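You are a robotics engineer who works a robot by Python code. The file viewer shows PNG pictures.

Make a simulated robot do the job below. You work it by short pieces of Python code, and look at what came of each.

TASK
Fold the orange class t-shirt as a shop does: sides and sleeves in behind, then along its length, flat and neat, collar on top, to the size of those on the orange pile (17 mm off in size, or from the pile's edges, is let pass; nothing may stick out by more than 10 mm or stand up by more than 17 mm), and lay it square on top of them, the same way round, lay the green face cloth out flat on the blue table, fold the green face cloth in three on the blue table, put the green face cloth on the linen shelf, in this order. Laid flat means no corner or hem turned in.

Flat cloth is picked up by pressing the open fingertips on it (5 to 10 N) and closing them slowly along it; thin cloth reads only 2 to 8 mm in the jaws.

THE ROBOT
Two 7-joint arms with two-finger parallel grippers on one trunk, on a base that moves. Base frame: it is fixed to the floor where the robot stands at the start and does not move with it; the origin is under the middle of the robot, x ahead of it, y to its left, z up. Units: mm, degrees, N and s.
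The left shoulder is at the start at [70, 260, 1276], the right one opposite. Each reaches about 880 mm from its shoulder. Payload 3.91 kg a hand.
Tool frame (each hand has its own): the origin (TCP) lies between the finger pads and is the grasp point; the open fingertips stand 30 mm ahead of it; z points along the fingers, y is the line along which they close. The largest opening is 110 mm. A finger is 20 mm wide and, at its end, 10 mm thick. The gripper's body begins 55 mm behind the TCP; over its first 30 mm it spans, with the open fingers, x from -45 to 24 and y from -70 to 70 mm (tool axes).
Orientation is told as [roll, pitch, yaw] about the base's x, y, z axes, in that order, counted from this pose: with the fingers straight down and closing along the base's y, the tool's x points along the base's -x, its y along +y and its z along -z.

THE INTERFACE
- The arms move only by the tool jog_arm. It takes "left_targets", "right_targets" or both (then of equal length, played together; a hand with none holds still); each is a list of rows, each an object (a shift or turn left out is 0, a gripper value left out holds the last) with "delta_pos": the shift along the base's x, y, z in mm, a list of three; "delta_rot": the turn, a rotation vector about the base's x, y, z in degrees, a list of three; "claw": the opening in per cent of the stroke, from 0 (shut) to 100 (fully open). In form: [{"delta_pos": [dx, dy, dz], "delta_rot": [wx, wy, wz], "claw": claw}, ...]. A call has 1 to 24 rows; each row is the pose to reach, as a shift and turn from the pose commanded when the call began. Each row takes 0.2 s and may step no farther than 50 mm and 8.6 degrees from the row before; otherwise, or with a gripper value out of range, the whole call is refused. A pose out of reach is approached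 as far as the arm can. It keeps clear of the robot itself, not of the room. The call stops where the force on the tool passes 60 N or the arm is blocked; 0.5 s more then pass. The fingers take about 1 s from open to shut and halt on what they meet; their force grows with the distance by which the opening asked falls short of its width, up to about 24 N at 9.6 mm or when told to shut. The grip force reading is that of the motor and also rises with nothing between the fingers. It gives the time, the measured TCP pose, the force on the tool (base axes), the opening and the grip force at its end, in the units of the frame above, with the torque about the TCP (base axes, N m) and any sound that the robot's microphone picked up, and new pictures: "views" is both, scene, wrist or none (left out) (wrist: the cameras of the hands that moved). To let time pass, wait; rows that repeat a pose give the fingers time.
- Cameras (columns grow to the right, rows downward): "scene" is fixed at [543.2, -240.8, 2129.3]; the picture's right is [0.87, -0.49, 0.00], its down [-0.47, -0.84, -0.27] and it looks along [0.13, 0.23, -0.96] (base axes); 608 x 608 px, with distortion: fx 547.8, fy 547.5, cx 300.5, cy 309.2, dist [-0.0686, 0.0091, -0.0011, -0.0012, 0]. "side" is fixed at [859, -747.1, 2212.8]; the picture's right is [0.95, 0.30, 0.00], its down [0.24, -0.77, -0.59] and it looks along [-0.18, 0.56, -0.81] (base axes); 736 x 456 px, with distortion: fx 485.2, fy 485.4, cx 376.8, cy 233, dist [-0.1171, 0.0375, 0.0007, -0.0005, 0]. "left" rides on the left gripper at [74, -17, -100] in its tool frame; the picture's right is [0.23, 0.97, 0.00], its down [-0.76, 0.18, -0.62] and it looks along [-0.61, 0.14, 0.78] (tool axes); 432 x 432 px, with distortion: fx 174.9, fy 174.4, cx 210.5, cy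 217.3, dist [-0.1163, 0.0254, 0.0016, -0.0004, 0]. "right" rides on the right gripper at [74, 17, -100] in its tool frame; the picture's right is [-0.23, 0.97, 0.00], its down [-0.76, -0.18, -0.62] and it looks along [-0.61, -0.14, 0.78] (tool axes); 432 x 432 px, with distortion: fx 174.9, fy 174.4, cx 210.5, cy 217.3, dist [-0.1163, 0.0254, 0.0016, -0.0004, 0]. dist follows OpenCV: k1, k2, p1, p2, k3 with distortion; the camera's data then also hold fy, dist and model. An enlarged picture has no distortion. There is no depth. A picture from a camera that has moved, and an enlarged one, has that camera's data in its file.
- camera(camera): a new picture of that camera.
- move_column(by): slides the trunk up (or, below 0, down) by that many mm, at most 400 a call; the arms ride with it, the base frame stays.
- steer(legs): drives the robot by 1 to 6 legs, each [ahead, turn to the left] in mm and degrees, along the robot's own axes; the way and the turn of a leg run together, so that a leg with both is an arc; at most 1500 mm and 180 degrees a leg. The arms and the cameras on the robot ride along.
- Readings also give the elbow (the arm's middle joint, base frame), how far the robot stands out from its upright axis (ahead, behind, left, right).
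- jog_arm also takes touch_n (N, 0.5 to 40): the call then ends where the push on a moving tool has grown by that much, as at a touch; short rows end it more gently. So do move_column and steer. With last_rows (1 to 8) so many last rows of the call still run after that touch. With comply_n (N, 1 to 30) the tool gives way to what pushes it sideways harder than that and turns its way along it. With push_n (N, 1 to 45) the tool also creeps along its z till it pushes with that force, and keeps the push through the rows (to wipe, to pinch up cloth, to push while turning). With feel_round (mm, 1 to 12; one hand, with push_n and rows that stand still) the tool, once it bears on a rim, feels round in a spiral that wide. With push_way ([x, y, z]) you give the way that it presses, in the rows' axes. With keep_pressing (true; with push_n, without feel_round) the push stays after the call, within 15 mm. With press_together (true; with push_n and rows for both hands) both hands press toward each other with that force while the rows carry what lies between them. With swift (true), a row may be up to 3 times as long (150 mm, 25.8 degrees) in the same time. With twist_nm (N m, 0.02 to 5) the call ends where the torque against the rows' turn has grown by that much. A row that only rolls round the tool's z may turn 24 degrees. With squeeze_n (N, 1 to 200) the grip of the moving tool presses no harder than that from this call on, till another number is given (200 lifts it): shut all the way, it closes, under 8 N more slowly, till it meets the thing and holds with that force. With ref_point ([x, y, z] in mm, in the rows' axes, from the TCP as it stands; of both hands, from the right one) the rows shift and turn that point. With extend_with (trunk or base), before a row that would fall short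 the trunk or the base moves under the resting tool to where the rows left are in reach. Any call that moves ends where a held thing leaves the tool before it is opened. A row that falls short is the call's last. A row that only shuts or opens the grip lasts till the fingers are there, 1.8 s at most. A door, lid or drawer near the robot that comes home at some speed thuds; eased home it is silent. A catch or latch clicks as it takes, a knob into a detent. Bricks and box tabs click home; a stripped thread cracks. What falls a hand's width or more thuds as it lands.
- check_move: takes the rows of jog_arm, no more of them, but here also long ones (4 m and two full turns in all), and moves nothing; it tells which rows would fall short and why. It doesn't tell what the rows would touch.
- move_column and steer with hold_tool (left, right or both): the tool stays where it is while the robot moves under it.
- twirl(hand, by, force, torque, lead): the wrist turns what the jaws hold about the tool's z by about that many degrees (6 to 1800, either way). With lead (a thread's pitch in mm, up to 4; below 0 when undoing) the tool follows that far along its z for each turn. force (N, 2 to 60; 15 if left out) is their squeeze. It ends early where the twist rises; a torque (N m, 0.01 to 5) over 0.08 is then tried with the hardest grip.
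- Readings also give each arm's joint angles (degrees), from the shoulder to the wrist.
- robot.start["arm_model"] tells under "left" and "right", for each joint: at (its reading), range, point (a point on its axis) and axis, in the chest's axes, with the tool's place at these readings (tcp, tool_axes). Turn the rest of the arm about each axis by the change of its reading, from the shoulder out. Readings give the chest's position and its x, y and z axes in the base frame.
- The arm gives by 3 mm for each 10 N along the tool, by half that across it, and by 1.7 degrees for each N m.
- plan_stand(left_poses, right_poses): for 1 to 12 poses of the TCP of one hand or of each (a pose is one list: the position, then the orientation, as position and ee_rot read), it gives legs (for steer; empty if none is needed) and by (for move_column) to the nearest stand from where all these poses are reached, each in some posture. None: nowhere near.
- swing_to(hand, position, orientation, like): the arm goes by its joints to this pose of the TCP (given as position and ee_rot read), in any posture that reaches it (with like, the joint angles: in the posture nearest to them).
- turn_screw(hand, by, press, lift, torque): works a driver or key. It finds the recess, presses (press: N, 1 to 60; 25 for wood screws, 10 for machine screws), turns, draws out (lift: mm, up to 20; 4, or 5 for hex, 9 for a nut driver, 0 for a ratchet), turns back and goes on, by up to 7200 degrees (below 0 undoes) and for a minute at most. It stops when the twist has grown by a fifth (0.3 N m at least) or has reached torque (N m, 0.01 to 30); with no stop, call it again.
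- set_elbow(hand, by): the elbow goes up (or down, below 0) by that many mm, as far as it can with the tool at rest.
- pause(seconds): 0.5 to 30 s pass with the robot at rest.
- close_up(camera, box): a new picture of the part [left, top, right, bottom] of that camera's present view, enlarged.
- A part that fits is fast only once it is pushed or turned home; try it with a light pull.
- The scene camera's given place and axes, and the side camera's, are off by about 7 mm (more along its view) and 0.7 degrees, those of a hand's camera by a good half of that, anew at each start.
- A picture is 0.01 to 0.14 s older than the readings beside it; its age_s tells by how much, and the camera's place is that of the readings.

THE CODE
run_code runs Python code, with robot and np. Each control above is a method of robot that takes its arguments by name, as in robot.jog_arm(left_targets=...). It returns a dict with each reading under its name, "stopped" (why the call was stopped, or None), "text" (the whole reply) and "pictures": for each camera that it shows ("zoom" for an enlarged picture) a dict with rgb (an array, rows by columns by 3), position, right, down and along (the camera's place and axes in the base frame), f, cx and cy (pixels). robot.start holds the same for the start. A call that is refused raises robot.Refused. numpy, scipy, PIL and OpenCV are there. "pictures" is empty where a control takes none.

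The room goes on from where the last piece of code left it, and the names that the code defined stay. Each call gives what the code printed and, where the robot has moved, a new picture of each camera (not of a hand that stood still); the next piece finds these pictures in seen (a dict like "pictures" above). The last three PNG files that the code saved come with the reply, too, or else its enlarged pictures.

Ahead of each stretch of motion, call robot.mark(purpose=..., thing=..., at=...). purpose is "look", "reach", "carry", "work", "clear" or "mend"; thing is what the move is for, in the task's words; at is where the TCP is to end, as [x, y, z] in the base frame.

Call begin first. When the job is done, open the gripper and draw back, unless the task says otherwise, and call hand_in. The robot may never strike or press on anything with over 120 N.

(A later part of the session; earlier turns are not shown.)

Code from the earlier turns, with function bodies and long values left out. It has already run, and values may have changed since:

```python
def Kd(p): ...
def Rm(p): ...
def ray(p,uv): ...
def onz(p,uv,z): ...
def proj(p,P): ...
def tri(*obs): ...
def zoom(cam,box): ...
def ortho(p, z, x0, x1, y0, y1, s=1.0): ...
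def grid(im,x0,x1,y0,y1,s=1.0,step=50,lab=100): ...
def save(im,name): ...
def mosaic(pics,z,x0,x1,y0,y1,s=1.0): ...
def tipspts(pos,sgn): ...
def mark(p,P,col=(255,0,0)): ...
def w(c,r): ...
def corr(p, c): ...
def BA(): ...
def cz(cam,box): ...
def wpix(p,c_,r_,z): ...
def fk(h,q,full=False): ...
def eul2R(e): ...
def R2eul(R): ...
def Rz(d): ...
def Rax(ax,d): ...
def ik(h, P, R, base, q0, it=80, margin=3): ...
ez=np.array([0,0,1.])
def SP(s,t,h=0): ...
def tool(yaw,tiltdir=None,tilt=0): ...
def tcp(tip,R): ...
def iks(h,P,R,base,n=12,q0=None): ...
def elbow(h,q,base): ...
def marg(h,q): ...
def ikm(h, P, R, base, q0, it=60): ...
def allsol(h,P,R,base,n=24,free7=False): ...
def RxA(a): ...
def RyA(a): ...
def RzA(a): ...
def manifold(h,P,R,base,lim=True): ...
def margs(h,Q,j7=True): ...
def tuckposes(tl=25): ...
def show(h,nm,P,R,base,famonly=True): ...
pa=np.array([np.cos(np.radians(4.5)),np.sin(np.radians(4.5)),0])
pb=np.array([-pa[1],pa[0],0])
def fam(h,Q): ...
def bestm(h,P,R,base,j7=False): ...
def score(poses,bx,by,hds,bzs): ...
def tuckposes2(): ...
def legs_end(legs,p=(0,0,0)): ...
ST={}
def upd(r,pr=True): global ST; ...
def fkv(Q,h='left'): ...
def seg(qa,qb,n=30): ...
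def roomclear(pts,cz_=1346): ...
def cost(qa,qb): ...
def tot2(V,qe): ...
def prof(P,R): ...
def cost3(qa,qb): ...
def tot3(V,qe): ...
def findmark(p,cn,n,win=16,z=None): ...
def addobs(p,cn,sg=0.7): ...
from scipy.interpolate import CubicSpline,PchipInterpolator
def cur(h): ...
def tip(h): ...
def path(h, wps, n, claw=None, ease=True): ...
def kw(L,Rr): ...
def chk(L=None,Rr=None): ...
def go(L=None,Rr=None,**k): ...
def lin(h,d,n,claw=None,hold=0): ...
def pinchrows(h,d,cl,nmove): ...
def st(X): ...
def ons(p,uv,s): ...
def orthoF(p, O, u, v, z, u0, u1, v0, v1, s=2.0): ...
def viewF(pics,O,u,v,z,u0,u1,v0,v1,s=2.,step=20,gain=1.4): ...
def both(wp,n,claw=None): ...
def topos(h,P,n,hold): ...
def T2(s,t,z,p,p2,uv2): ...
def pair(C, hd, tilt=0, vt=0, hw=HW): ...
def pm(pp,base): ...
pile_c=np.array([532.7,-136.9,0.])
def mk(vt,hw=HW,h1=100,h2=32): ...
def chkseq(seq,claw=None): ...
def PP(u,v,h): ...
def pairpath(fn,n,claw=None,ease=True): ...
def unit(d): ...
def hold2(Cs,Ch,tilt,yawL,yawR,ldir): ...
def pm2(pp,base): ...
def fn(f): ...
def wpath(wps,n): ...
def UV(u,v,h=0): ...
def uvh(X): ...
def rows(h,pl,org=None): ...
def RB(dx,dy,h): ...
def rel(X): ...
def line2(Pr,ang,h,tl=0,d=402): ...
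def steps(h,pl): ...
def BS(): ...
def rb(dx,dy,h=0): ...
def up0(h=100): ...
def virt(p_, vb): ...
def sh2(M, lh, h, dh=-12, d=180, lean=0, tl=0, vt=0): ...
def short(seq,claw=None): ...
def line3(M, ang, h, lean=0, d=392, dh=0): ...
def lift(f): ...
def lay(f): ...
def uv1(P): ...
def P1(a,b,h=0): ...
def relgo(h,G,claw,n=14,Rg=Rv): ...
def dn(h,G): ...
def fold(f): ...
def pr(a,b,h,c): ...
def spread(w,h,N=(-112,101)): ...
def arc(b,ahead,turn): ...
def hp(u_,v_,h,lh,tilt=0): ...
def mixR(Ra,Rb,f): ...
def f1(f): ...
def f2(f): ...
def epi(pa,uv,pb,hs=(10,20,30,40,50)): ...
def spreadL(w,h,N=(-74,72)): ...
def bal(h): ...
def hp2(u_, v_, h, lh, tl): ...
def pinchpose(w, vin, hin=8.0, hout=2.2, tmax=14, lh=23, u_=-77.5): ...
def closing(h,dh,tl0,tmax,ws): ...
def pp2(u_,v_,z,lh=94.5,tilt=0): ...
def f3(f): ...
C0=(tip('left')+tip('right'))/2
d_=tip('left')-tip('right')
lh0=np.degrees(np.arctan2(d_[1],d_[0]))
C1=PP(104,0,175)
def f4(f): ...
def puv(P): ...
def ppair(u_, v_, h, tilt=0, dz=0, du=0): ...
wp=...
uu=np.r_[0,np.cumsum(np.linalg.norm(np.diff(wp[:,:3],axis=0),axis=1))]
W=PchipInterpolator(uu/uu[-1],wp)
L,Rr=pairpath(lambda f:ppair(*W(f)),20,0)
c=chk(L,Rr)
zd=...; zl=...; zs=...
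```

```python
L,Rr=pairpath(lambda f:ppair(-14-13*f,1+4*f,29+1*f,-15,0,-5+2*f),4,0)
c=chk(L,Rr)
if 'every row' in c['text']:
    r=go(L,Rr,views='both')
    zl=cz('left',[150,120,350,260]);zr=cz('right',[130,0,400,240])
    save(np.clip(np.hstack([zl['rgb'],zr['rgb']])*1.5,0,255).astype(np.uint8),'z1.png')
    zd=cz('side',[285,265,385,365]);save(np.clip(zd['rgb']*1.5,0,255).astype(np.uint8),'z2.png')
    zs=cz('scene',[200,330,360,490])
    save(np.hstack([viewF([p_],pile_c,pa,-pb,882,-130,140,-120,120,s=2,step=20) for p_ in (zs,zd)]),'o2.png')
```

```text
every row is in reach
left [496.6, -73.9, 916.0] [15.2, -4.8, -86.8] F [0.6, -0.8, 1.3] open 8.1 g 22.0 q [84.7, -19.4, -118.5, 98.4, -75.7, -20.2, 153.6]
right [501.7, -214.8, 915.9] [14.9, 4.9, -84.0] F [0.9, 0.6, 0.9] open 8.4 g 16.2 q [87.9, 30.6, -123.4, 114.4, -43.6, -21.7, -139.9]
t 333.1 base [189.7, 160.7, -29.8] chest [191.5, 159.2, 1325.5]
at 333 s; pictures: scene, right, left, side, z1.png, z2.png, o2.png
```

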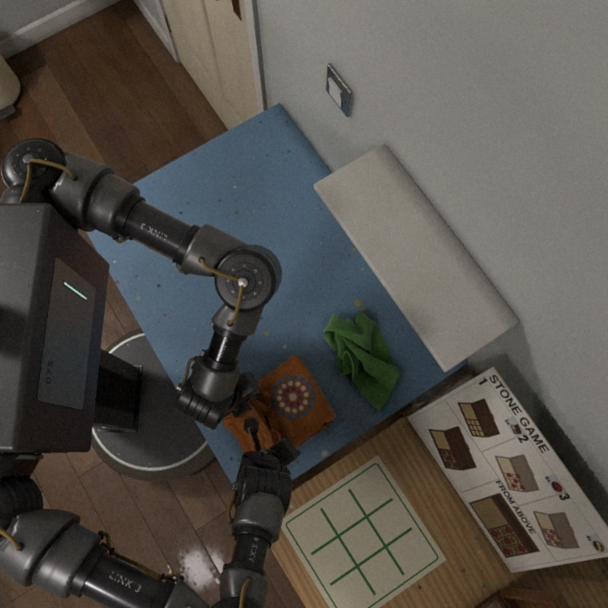

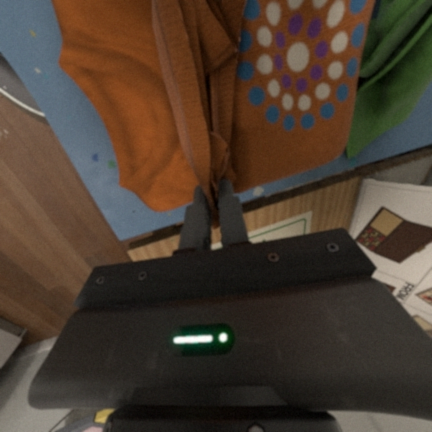

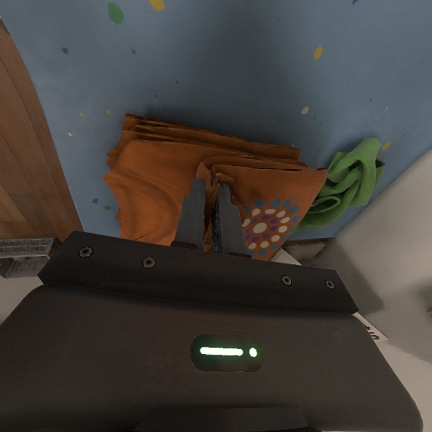

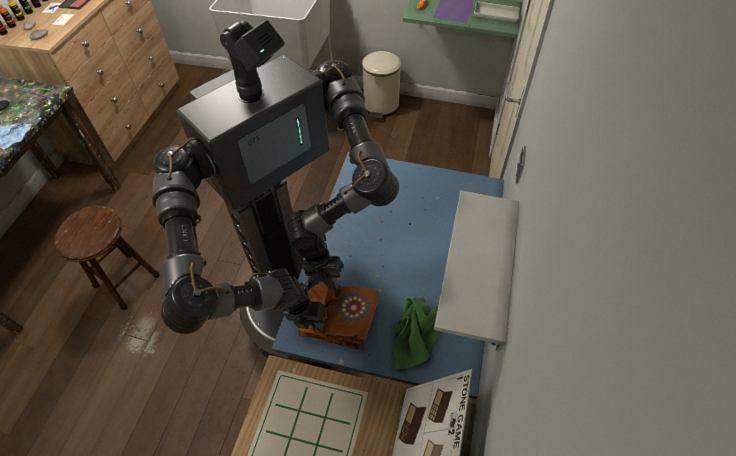

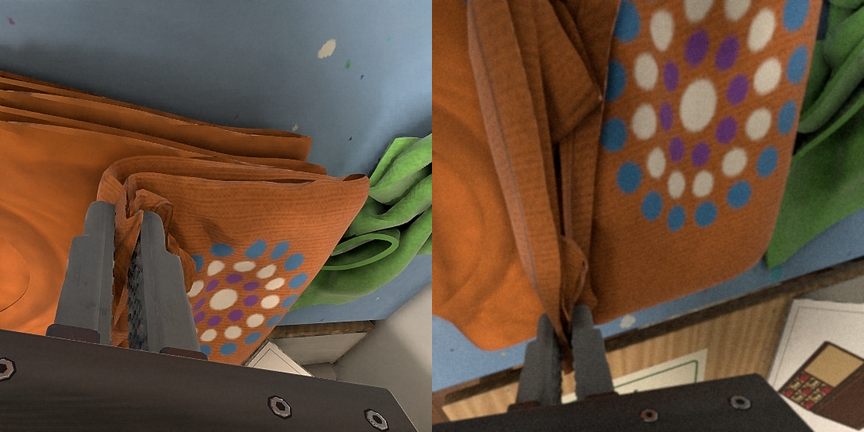

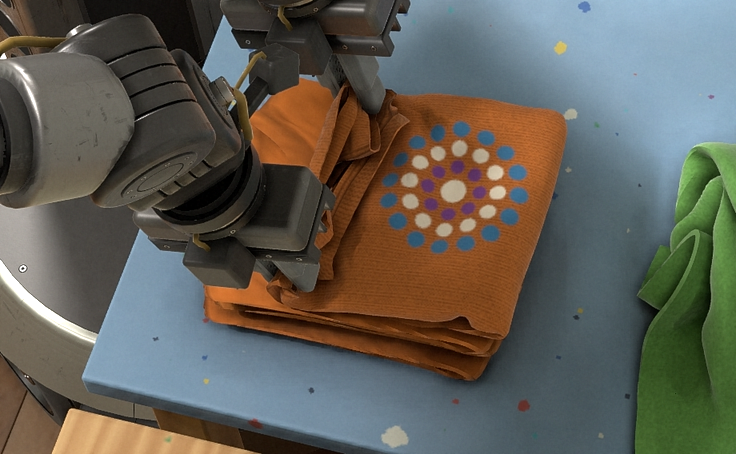

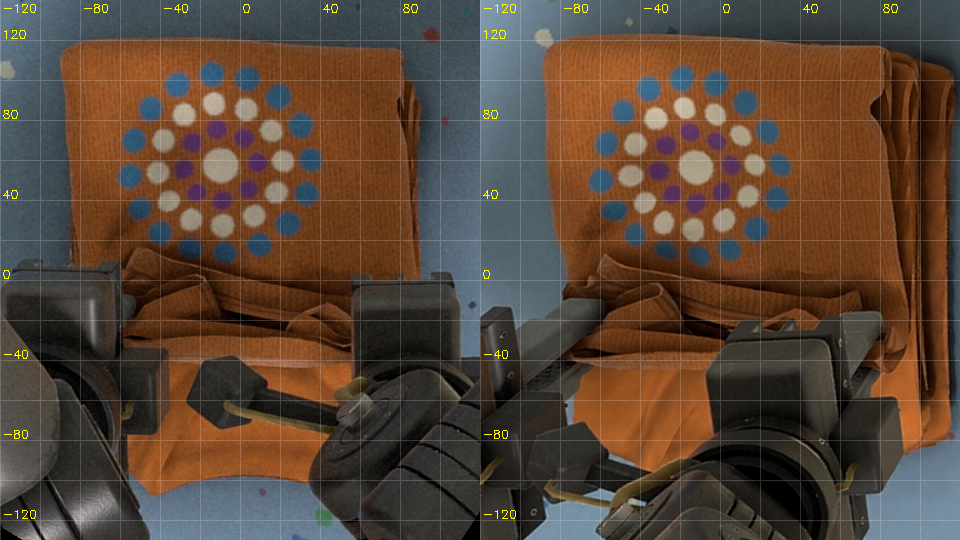

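```python
seq=[(-29,3,29,-15,0),(-32,1,28,-15,0),(-33,1,27,-14,12),(-40,1,26,-12,17),(-50,1,25,-10,20),(-62,1,24,-8,20),(-74,1,24,-5,20),(-86,1,24,-3,20),(-97,1,24,0,20),(-105,1,27,0,20),(-108,1,45,0,20),(-100,1,68,0,20),(-85,1,80,0,20)]
ps=[(ppair(u_,v_,h,tl,0,-3),c_) for u_,v_,h,tl,c_ in seq]
L=[(p_['left'][0],p_['left'][1],c_) for p_,c_ in ps];Rr=[(p_['right'][0],p_['right'][1],c_) for p_,c_ in ps]
print(steps('left',L),steps('right',Rr));c=chk(L,Rr)
def pview(z_=880):
    global zs,zd,zl,zr
    zd=cz('side',[285,265,385,365]);save(np.clip(zd['rgb']*1.5,0,255).astype(np.uint8),'z2.png')
    zs=cz('scene',[200,330,360,490])
    save(np.hstack([viewF([p_],pile_c,pa,-pb,z_,-140,140,-120,120,s=2,step=20) for p_ in (zs,zd)]),'o2.png')
if 'every row' in c['text']:
    robot.mark(purpose='work',thing='orange class t-shirt',at=[float(x) for x in Rr[-1][0]])
    r=go(L,Rr,views='both')
    zl=cz('left',[140,110,360,280]);zr=cz('right',[130,0,400,240])
    save(np.clip(np.hstack([zl['rgb'],zr['rgb']])*1.5,0,255).astype(np.uint8),'z1.png');pview()
```

```text
(np.float64(24.4), np.float64(3.0)) (np.float64(24.4), np.float64(3.0))
every row is in reach
left [445.7, -73.7, 966.6] [-0.1, -4.6, -85.5] F [0.5, 0.0, 0.2] open 21.6 g 0.2 q [87.0, -13.9, -107.3, 106.4, -72.6, -11.5, 153.7]
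right [450.2, -215.7, 967.4] [0.1, 4.9, -85.4] F [0.1, -0.5, 0.0] open 21.6 g 0.0 q [97.3, 28.3, -123.9, 121.1, -56.3, -6.6, -126.7]
t 336.2 base [189.7, 160.7, -29.8] chest [191.6, 159.1, 1325.1]
at 336 s; pictures: scene, right, left, side, z1.png, z2.png, o2.png
```

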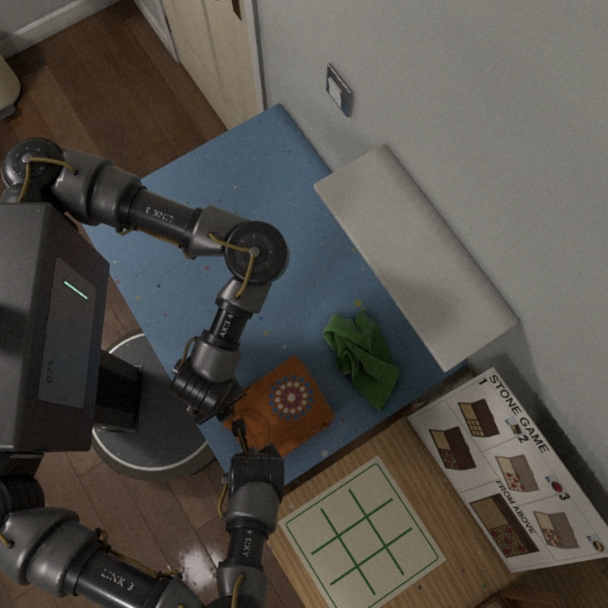

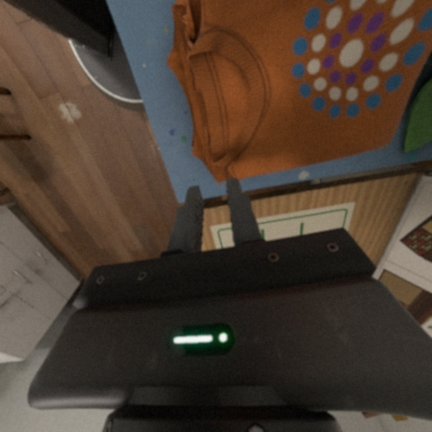

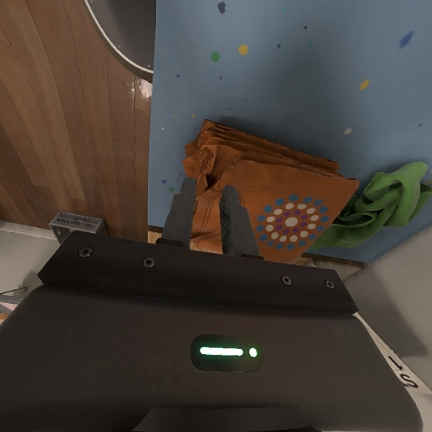

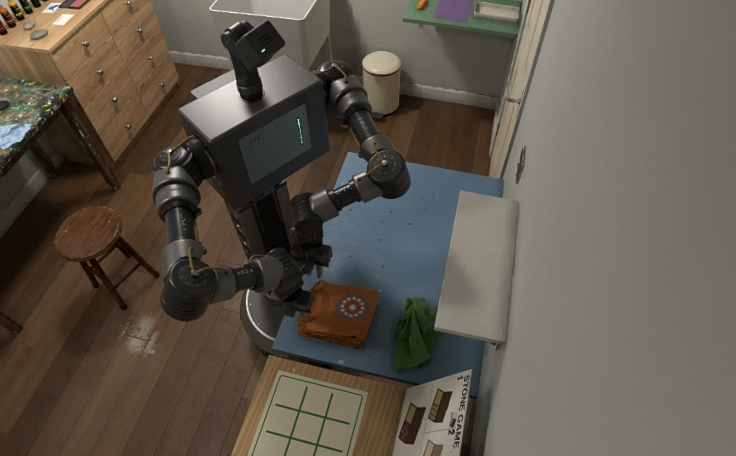

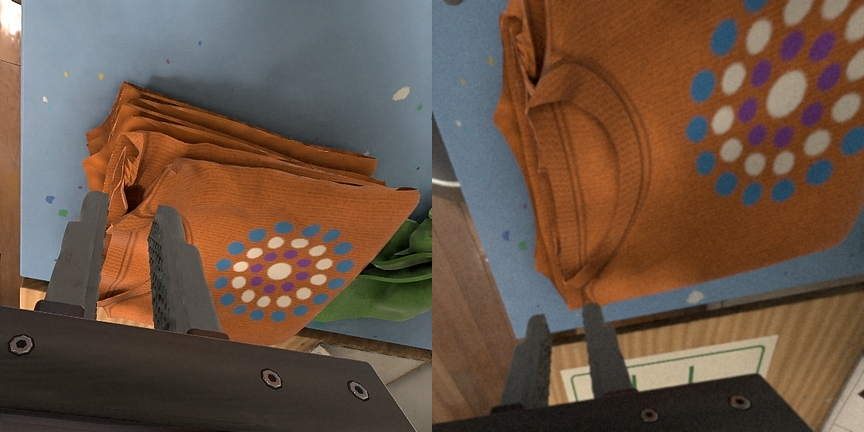

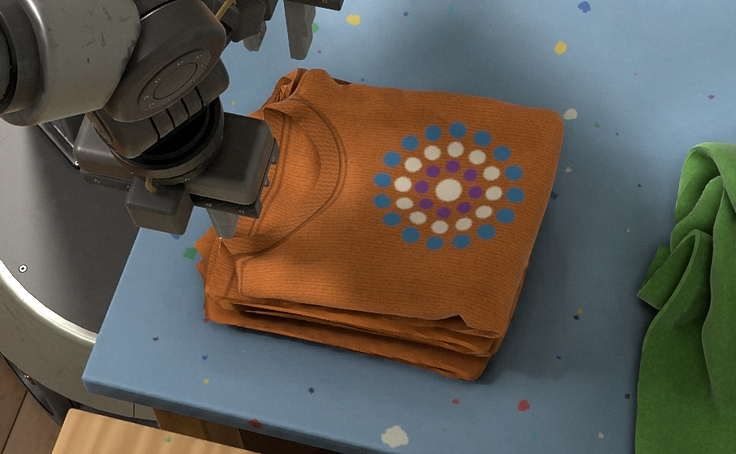

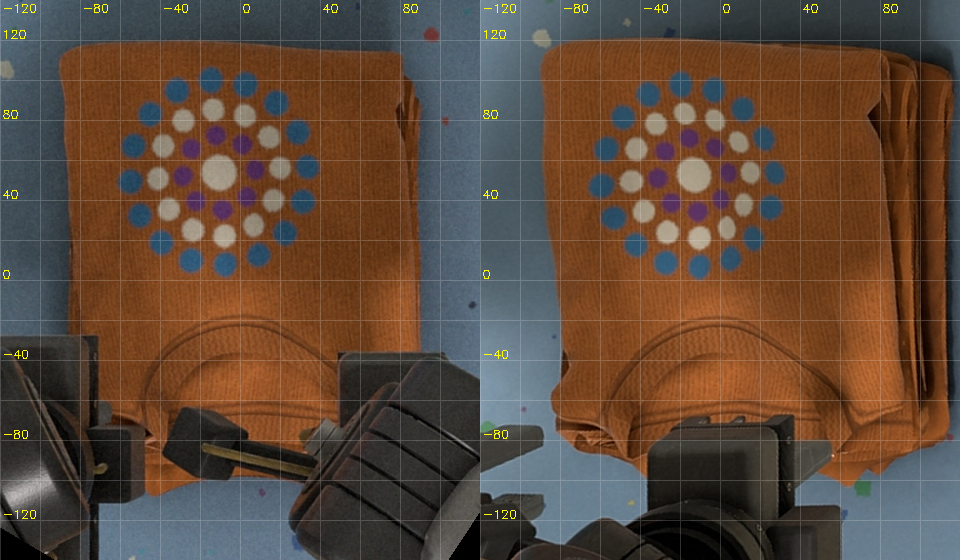

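```python
zl=cz('left',[170,120,270,220]);zr=cz('right',[150,0,290,200]);zd=cz('side',[295,272,345,322])
save(np.clip(zl['rgb']*1.8,0,255).astype(np.uint8),'z1.png');save(np.clip(zr['rgb']*1.8,0,255).astype(np.uint8),'z2.png');save(np.clip(zd['rgb']*1.8,0,255).astype(np.uint8),'z3.png')
```

```text
at 336 s; pictures: z1.png, z2.png, z3.png
```

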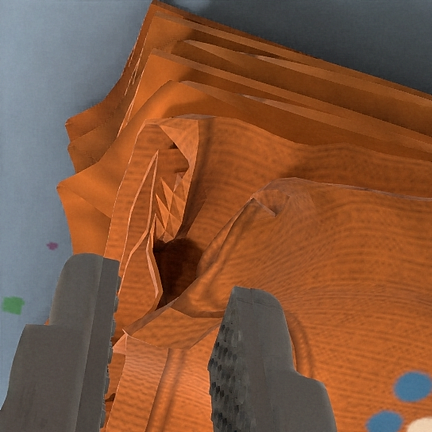

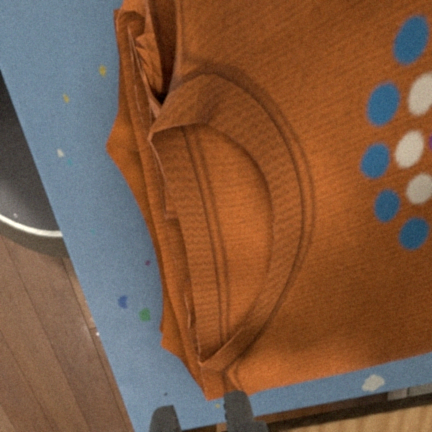

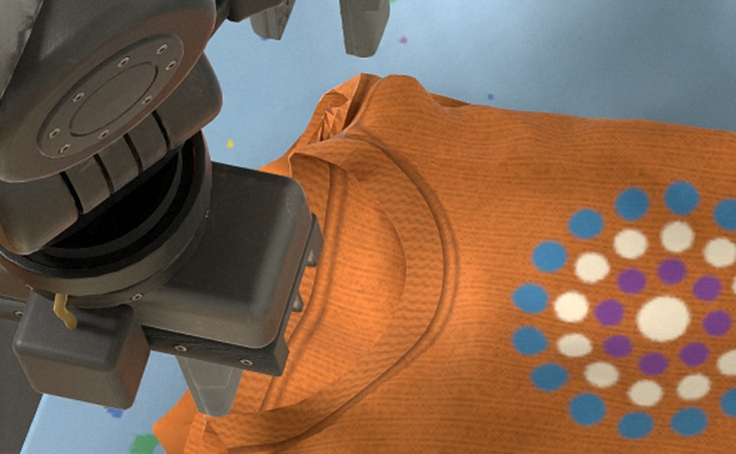

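```python
for nm,obs in [('L tip',((zl,(128,335)),(zr,(153,134)),(zd,(290,154)))),('R tip',((zr,(200,365)),(zd,(205,425)))),('L shoulder',((zl,(255,197)),(zd,(384,78)))),('hem L',((zl,(145,125)),(zr,(122,10)))),('hem L2',((zl,(197,120)),(zd,(361,74)))),('hem L3',((zl,(158,150)),(zr,(131,25)))),('neck front',((zr,(272,205)),(zd,(405,262)))),('dot',((zr,(385,103)),(zd,(548,257)))),('dot2',((zr,(377,160)),(zd,(531,298)))),('pile tipL',((zl,(58,185)),(zr,(108,147))))]:
    X,e=tri(*obs);print(nm,puv(X),e)
save(np.hstack([viewF([zl],pile_c,pa,-pb,877,-130,-20,-110,0,s=4,step=10),viewF([zr],pile_c,pa,-pb,877,-130,-20,-110,110,s=4,step=10)]),'o1.png')
```

```text
L tip [-84.3 -33.8  45.4] [0.4, 1.4, 1.0]
R tip [-87.2  62.   27.3] [2.4, 2.4]
L shoulder [-61.9 -75.2  36.2] [1.2, 1.2]
hem L [-89.5 -77.9  13.8] [0.5, 0.5]
hem L2 [-76.8 -84.1  17.7] [0.8, 0.8]
hem L3 [-86.1 -72.9  15.7] [0.7, 0.7]
neck front [-38.3  -4.7  35.3] [4.2, 4.2]
dot [  9.1 -24.8  25.8] [0.6, 0.6]
dot2 [ 7.4 -7.9 26. ] [1.1, 1.1]
pile tipL [-112.1  -46.7   -4.3] [0.6, 0.6]
at 336 s; pictures: o1.png
```

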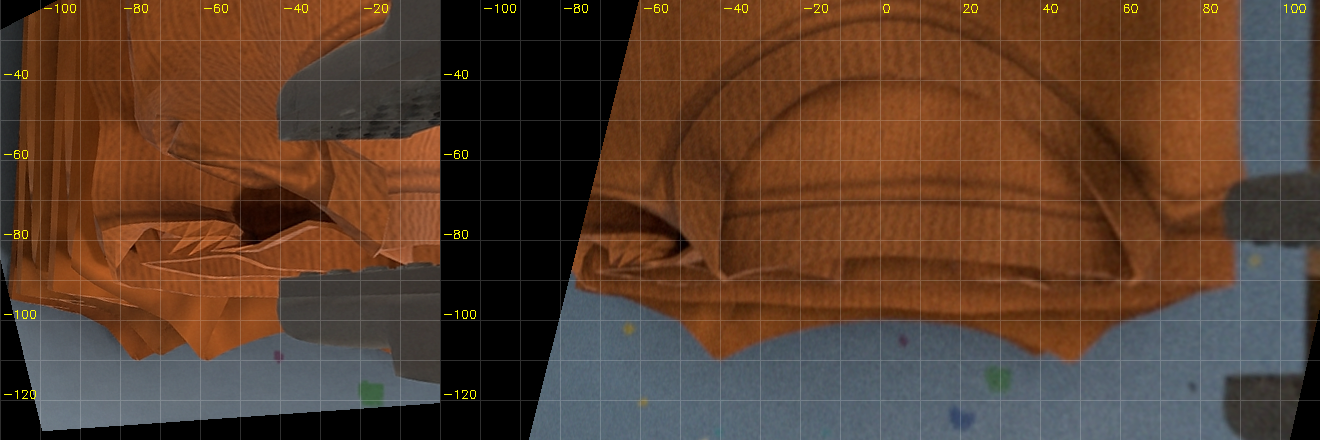

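```python
F0={h:np.array(ST[h+'_force']) for h in('left','right')};T0={h:np.array(ST[h+'_wrist_torque']) for h in('left','right')}
A_=ppair(-38,3,45,0,0,-3);B_=ppair(-36,3,12,0,0,-3)
L=path('left',[A_['left'],B_['left']],8,[12]*8);Rr=path('right',[A_['right'],B_['right']],8,[12]*8)
robot.mark(purpose='mend',thing='orange class t-shirt',at=[float(x) for x in Rr[-1][0]])
r=go(L,Rr,views='both')
print({h:(np.array(ST[h+'_force'])-F0[h]).round(1) for h in F0},puv(tip('left')),puv(tip('right')))
zl=cz('left',[120,110,300,260]);zr=cz('right',[100,0,330,240])
save(np.clip(np.hstack([zl['rgb'],zr['rgb']])*1.6,0,255).astype(np.uint8),'z1.png');pview()
```

```text
left [493.1, -71.8, 901.2] [0.2, -5.7, -85.5] F [0.7, -0.9, 7.3] open 12.3 g 0.0 q [80.7, -8.5, -113.9, 98.3, -65.3, -16.7, 139.9]
right [499.6, -212.4, 901.0] [0.3, 4.9, -85.3] F [0.4, -0.1, 7.7] open 12.9 g 0.1 q [88.6, 22.0, -124.5, 104.2, -52.4, -6.0, -135.2]
t 338.6 base [189.7, 160.7, -29.8] chest [190.3, 159.9, 1325.5]
{'left': array([ 0.2, -0.9,  7.1]), 'right': array([0.3, 0.4, 7.7])} [-34.3 -65.   14.3] [-38.8  70.1  14.1]
at 339 s; pictures: scene, right, left, side, z1.png, z2.png, o2.png
```

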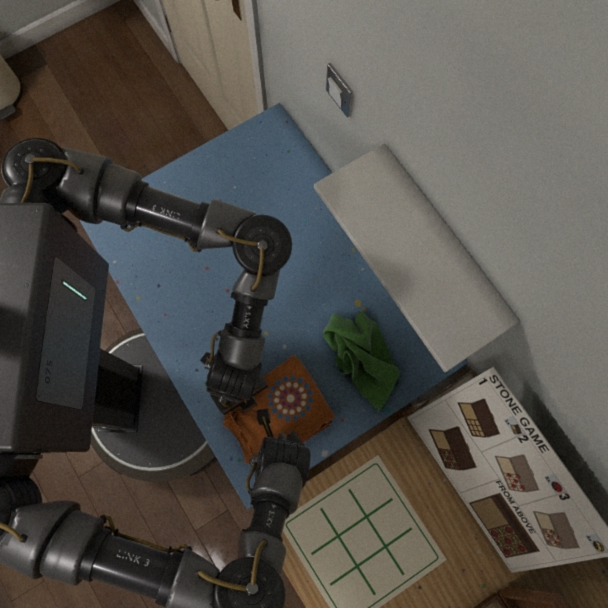

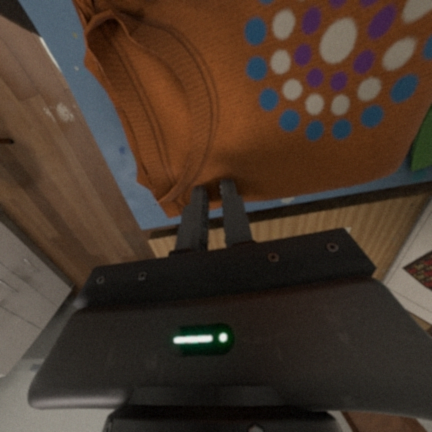

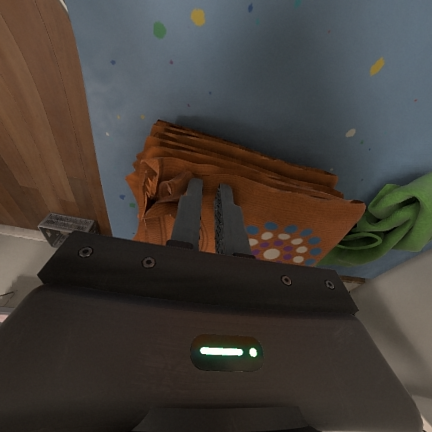

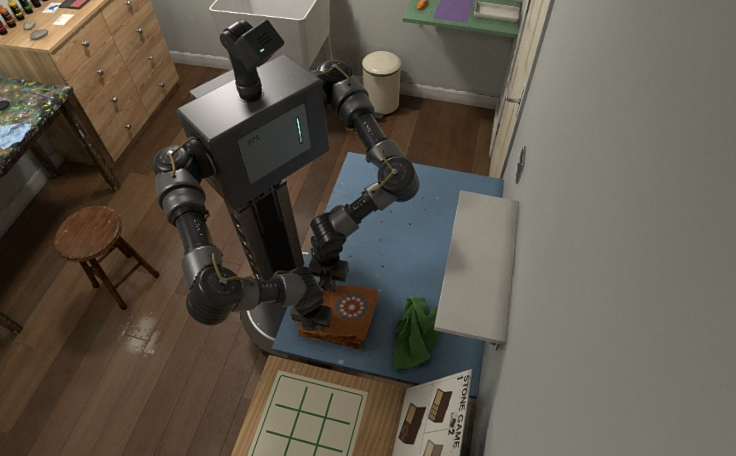

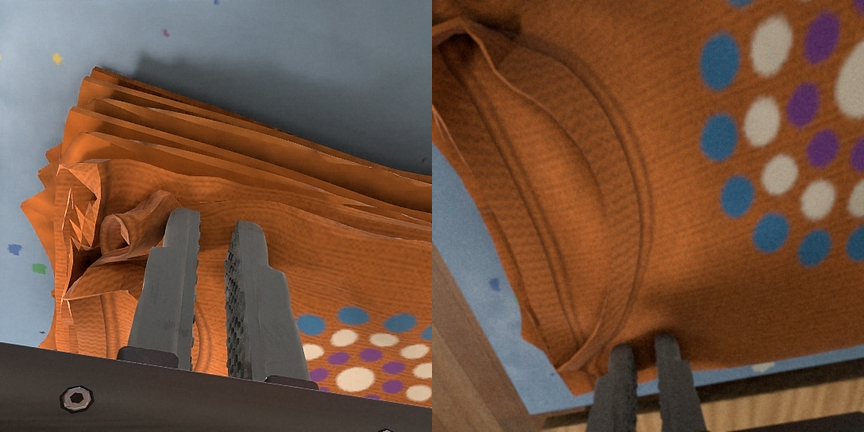

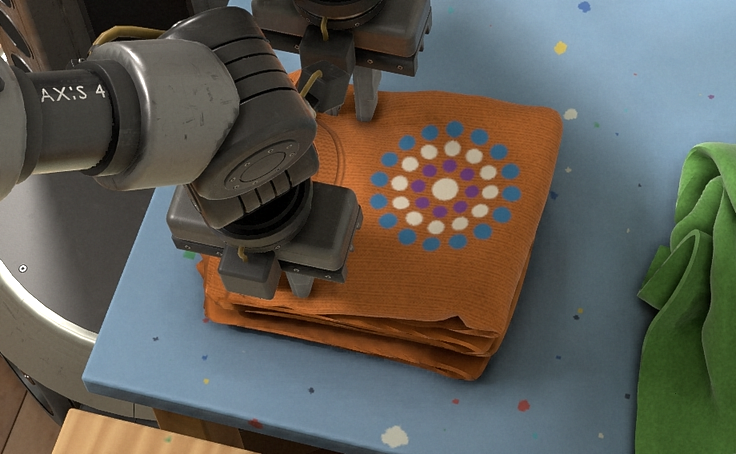

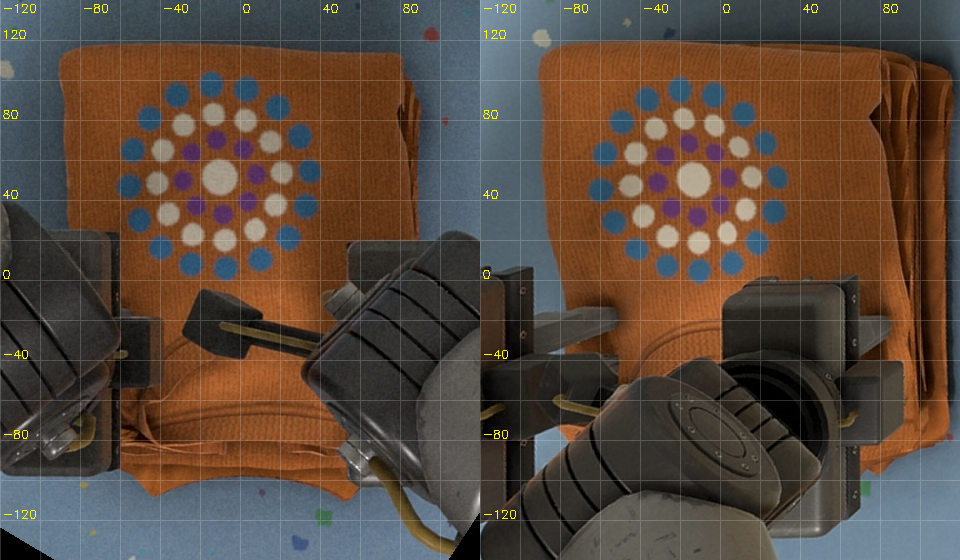

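```python
r=go(lin('left',[0,0,6],1,hold=1),lin('right',[0,0,6],1,hold=1))
print({h:(np.array(ST[h+'_force'])-F0[h]).round(1) for h in F0},puv(tip('left')),puv(tip('right')))
zs0=cz('scene',[200,330,360,490]);zd0=cz('side',[285,265,385,365])
r=go(lin('left',-12*pa,4),lin('right',-12*pa,4),views='both')
print({h:(np.array(ST[h+'_force'])-F0[h]).round(1) for h in F0},puv(tip('left')),puv(tip('right')))
zl=cz('left',[120,110,300,260]);zr=cz('right',[100,0,330,240])
save(np.clip(np.hstack([zl['rgb'],zr['rgb']])*1.6,0,255).astype(np.uint8),'z1.png');pview()
save(np.hstack([viewF([p_],pile_c,pa,-pb,880,-140,140,-120,120,s=2,step=20) for p_ in (zs0,zs)]),'o2.png')
```

```text
left [493.3, -72.1, 905.3] [0.2, -5.5, -85.5] F [0.5, 0.0, 0.8] open 12.6 g 0.0 q [81.2, -8.6, -113.5, 98.8, -65.9, -16.3, 140.5]
right [499.6, -212.9, 904.3] [0.1, 4.9, -85.4] F [0.3, -0.2, 1.1] open 12.6 g 0.1 q [89.0, 22.1, -124.3, 104.7, -52.7, -5.8, -134.8]
t 339.4 base [189.7, 160.7, -29.8] chest [191.1, 159.4, 1325.4]
{'left': array([0. , 0. , 0.6]), 'right': array([0.2, 0.3, 1.1])} [-34.1 -64.8  18.4] [-38.9  70.6  17.4]
left [481.9, -73.3, 904.8] [0.2, -5.5, -85.5] F [1.0, -0.1, 1.3] open 12.6 g 0.0 q [80.7, -9.9, -113.3, 99.1, -66.6, -16.8, 142.1]
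right [487.4, -214.1, 904.8] [0.2, 4.9, -85.4] F [0.9, -0.4, 0.3] open 12.6 g 0.0 q [89.0, 23.5, -124.6, 107.2, -52.8, -7.3, -134.2]
t 340.6 base [189.7, 160.7, -29.8] chest [191.2, 159.0, 1325.5]
{'left': array([ 0.5, -0.1,  1.1]), 'right': array([0.8, 0.1, 0.3])} [-45.5 -64.5  17.9] [-51.1  70.8  17.9]
at 341 s; pictures: scene, right, left, side, z1.png, z2.png, o2.png
```

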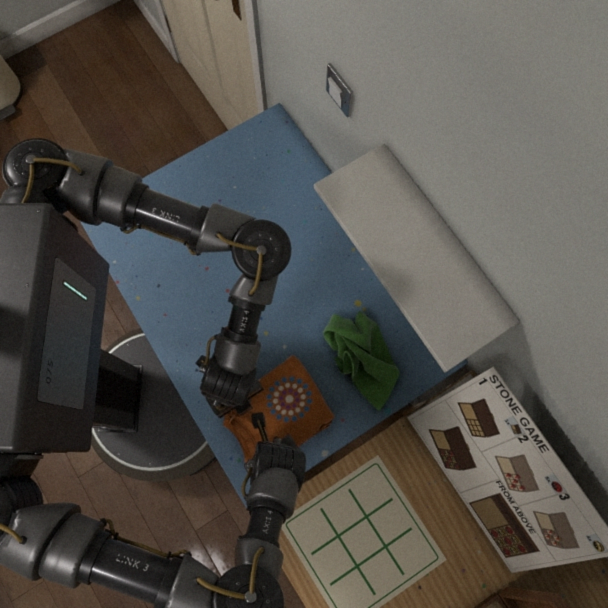

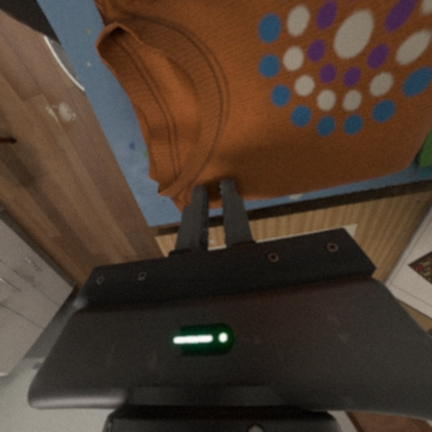

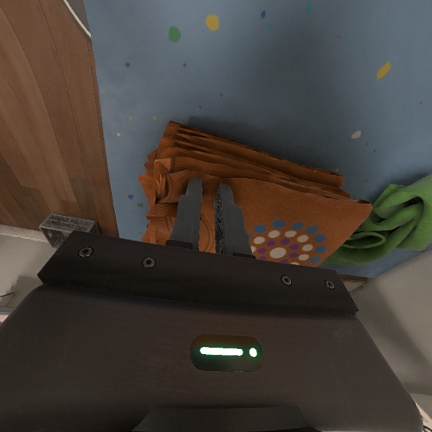

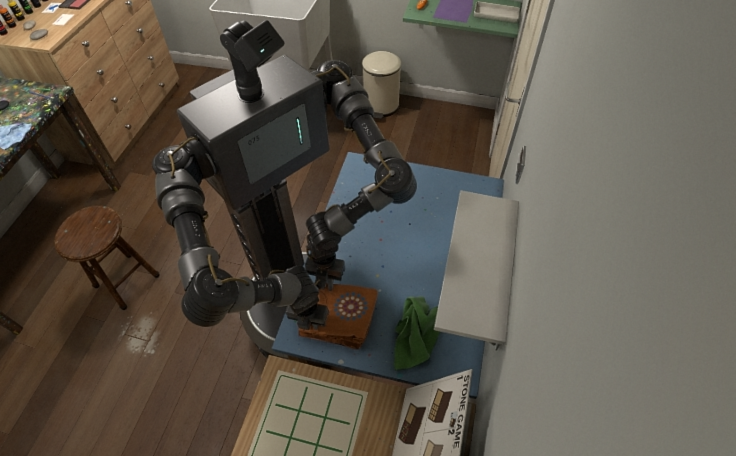

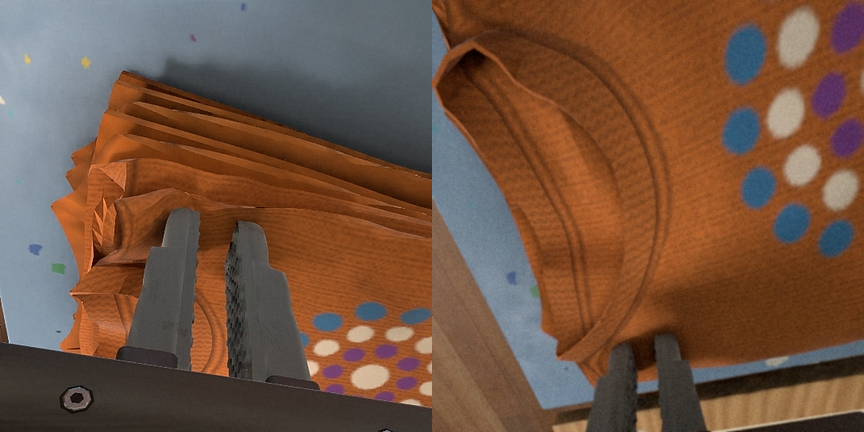

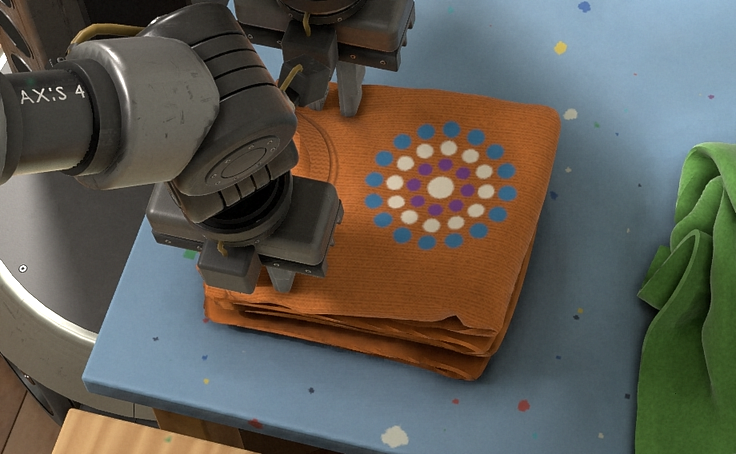

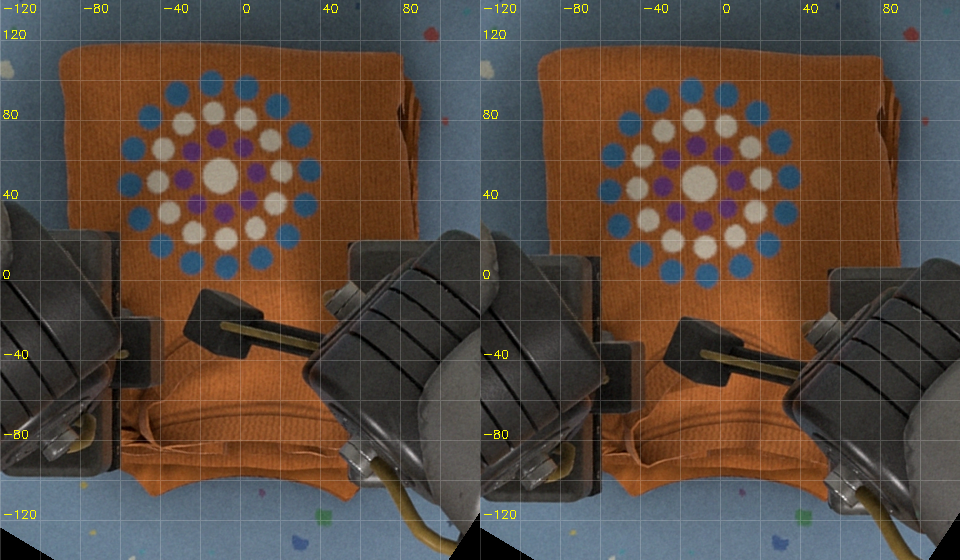

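```python
def drag(dl,dr,dzl,dzr,n=5):
    out=[]
    for h,d_,dz in(('left',dl,dzl),('right',dr,dzr)):
        P,R=cur(h);out.append([(P+dz*ez-d_*pa*(i+1)/n,R,None) for i in range(n)])
    return out
L,Rr=drag(17,15,-0.6,-1.2)
r=go(L,Rr,views='both')
print({h:(np.array(ST[h+'_force'])-F0[h]).round(1) for h in F0},puv(tip('left')),puv(tip('right')))
zl=cz('left',[120,110,300,260]);zr=cz('right',[100,0,330,240])
save(np.clip(np.hstack([zl['rgb'],zr['rgb']])*1.6,0,255).astype(np.uint8),'z1.png');pview()
save(np.hstack([viewF([p_],pile_c,pa,-pb,880,-140,140,-120,120,s=2,step=20) for p_ in (zs0,zs)]),'o2.png')
```

```text
left [465.2, -74.3, 904.7] [0.2, -5.5, -85.5] F [1.0, 0.1, 0.9] open 12.6 g 0.0 q [80.1, -11.8, -113.1, 99.5, -67.6, -17.6, 144.6]
right [473.2, -215.4, 903.6] [0.2, 4.9, -85.4] F [1.3, -0.4, 0.5] open 12.9 g 0.4 q [88.8, 24.9, -125.0, 109.8, -52.7, -9.1, -133.7]
t 342.0 base [189.7, 160.7, -29.8] chest [191.2, 159.0, 1325.5]
{'left': array([0.5, 0.1, 0.7]), 'right': array([1.2, 0.1, 0.5])} [-62.3 -64.8  17.8] [-65.4  71.   16.7]
at 342 s; pictures: scene, right, left, side, z1.png, z2.png, o2.png
```

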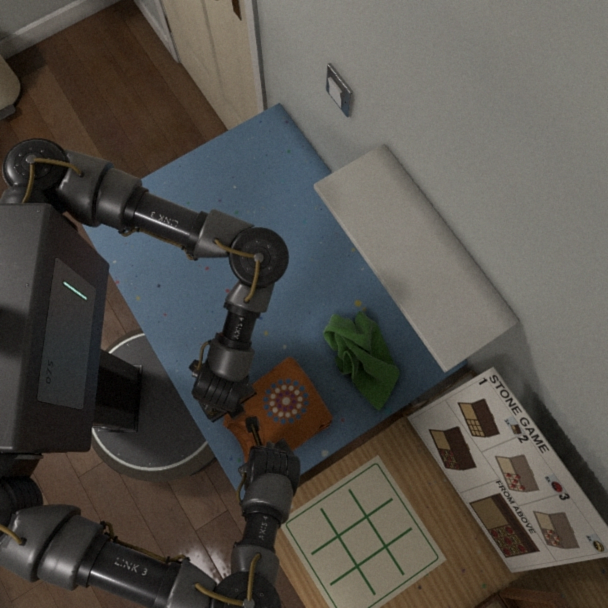

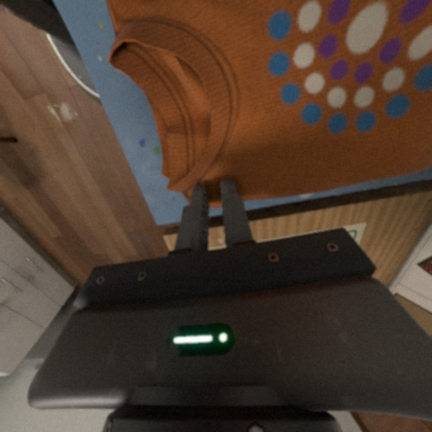

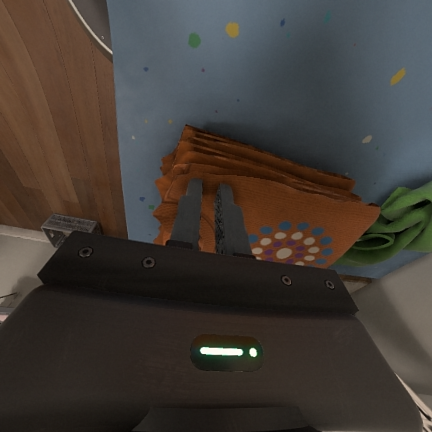

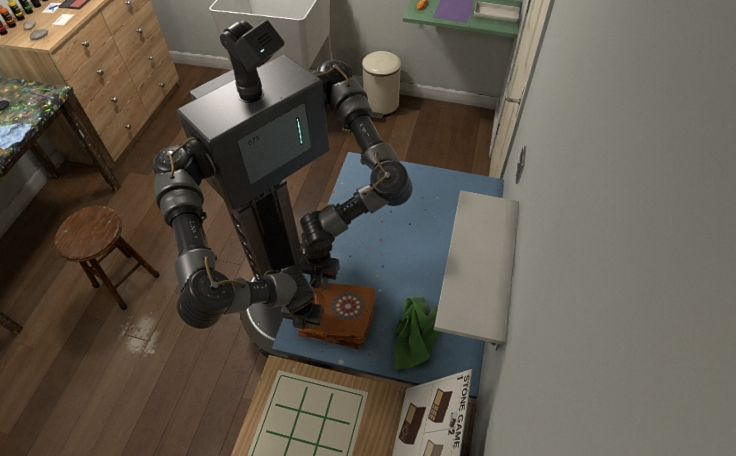

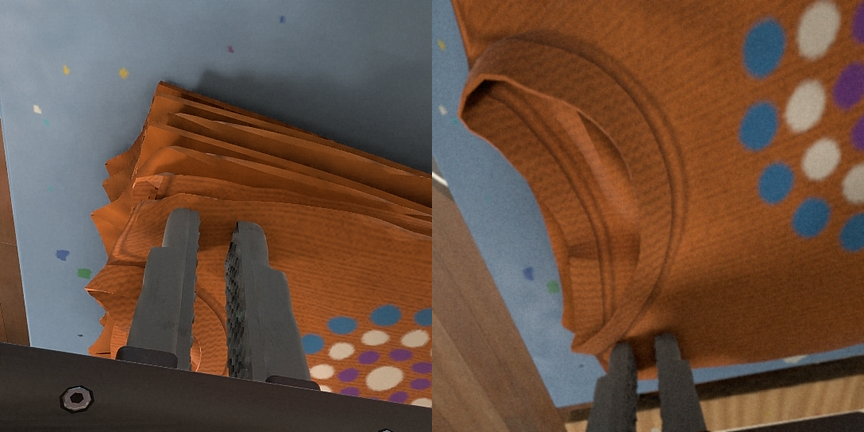

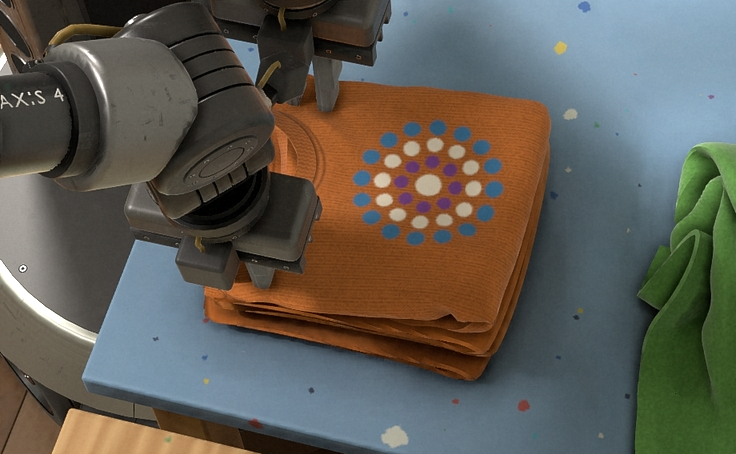

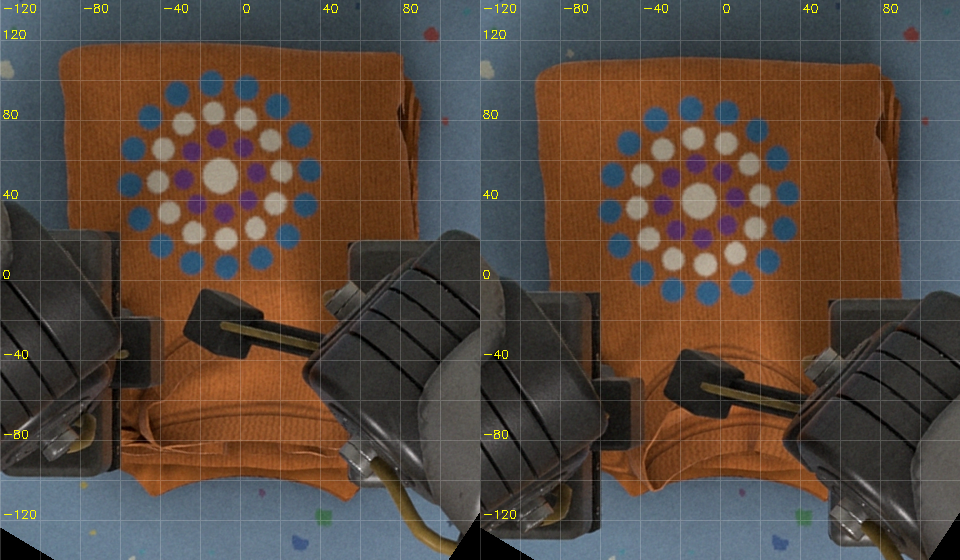

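```python
def off(h,d,n,claw=None):
    P,R=cur(h);return path(h,[(P+np.array([0,0,22.]),R),(P+np.array(d),R)],n,claw)
L=off('left',np.array([0,0,75.])+35*pb+25*pa,7);Rr=off('right',np.array([0,0,75.])-45*pb+25*pa,7)
robot.mark(purpose='clear',thing='orange class t-shirt',at=[float(x) for x in Rr[-1][0]])
r=go(L,Rr,views='both')
zl=cz('left',[130,130,350,300]);zr=cz('right',[100,0,340,200])
save(np.clip(np.hstack([zl['rgb'],zr['rgb']])*1.6,0,255).astype(np.uint8),'z1.png');pview(885)
```

```text
left [487.2, -37.1, 978.6] [0.2, -5.5, -85.5] F [-0.1, -0.1, 0.3] open 12.6 g 0.0 q [91.7, -6.3, -110.5, 115.0, -68.1, -12.0, 153.6]
right [501.2, -258.4, 978.3] [0.1, 4.9, -85.4] F [0.6, -0.4, -0.1] open 12.6 g 0.0 q [99.1, 28.1, -123.8, 108.2, -56.1, 2.5, -137.0]
t 343.9 base [189.7, 160.7, -29.8] chest [191.3, 159.2, 1325.2]
at 344 s; pictures: scene, right, left, side, z1.png, z2.png, o2.png
```

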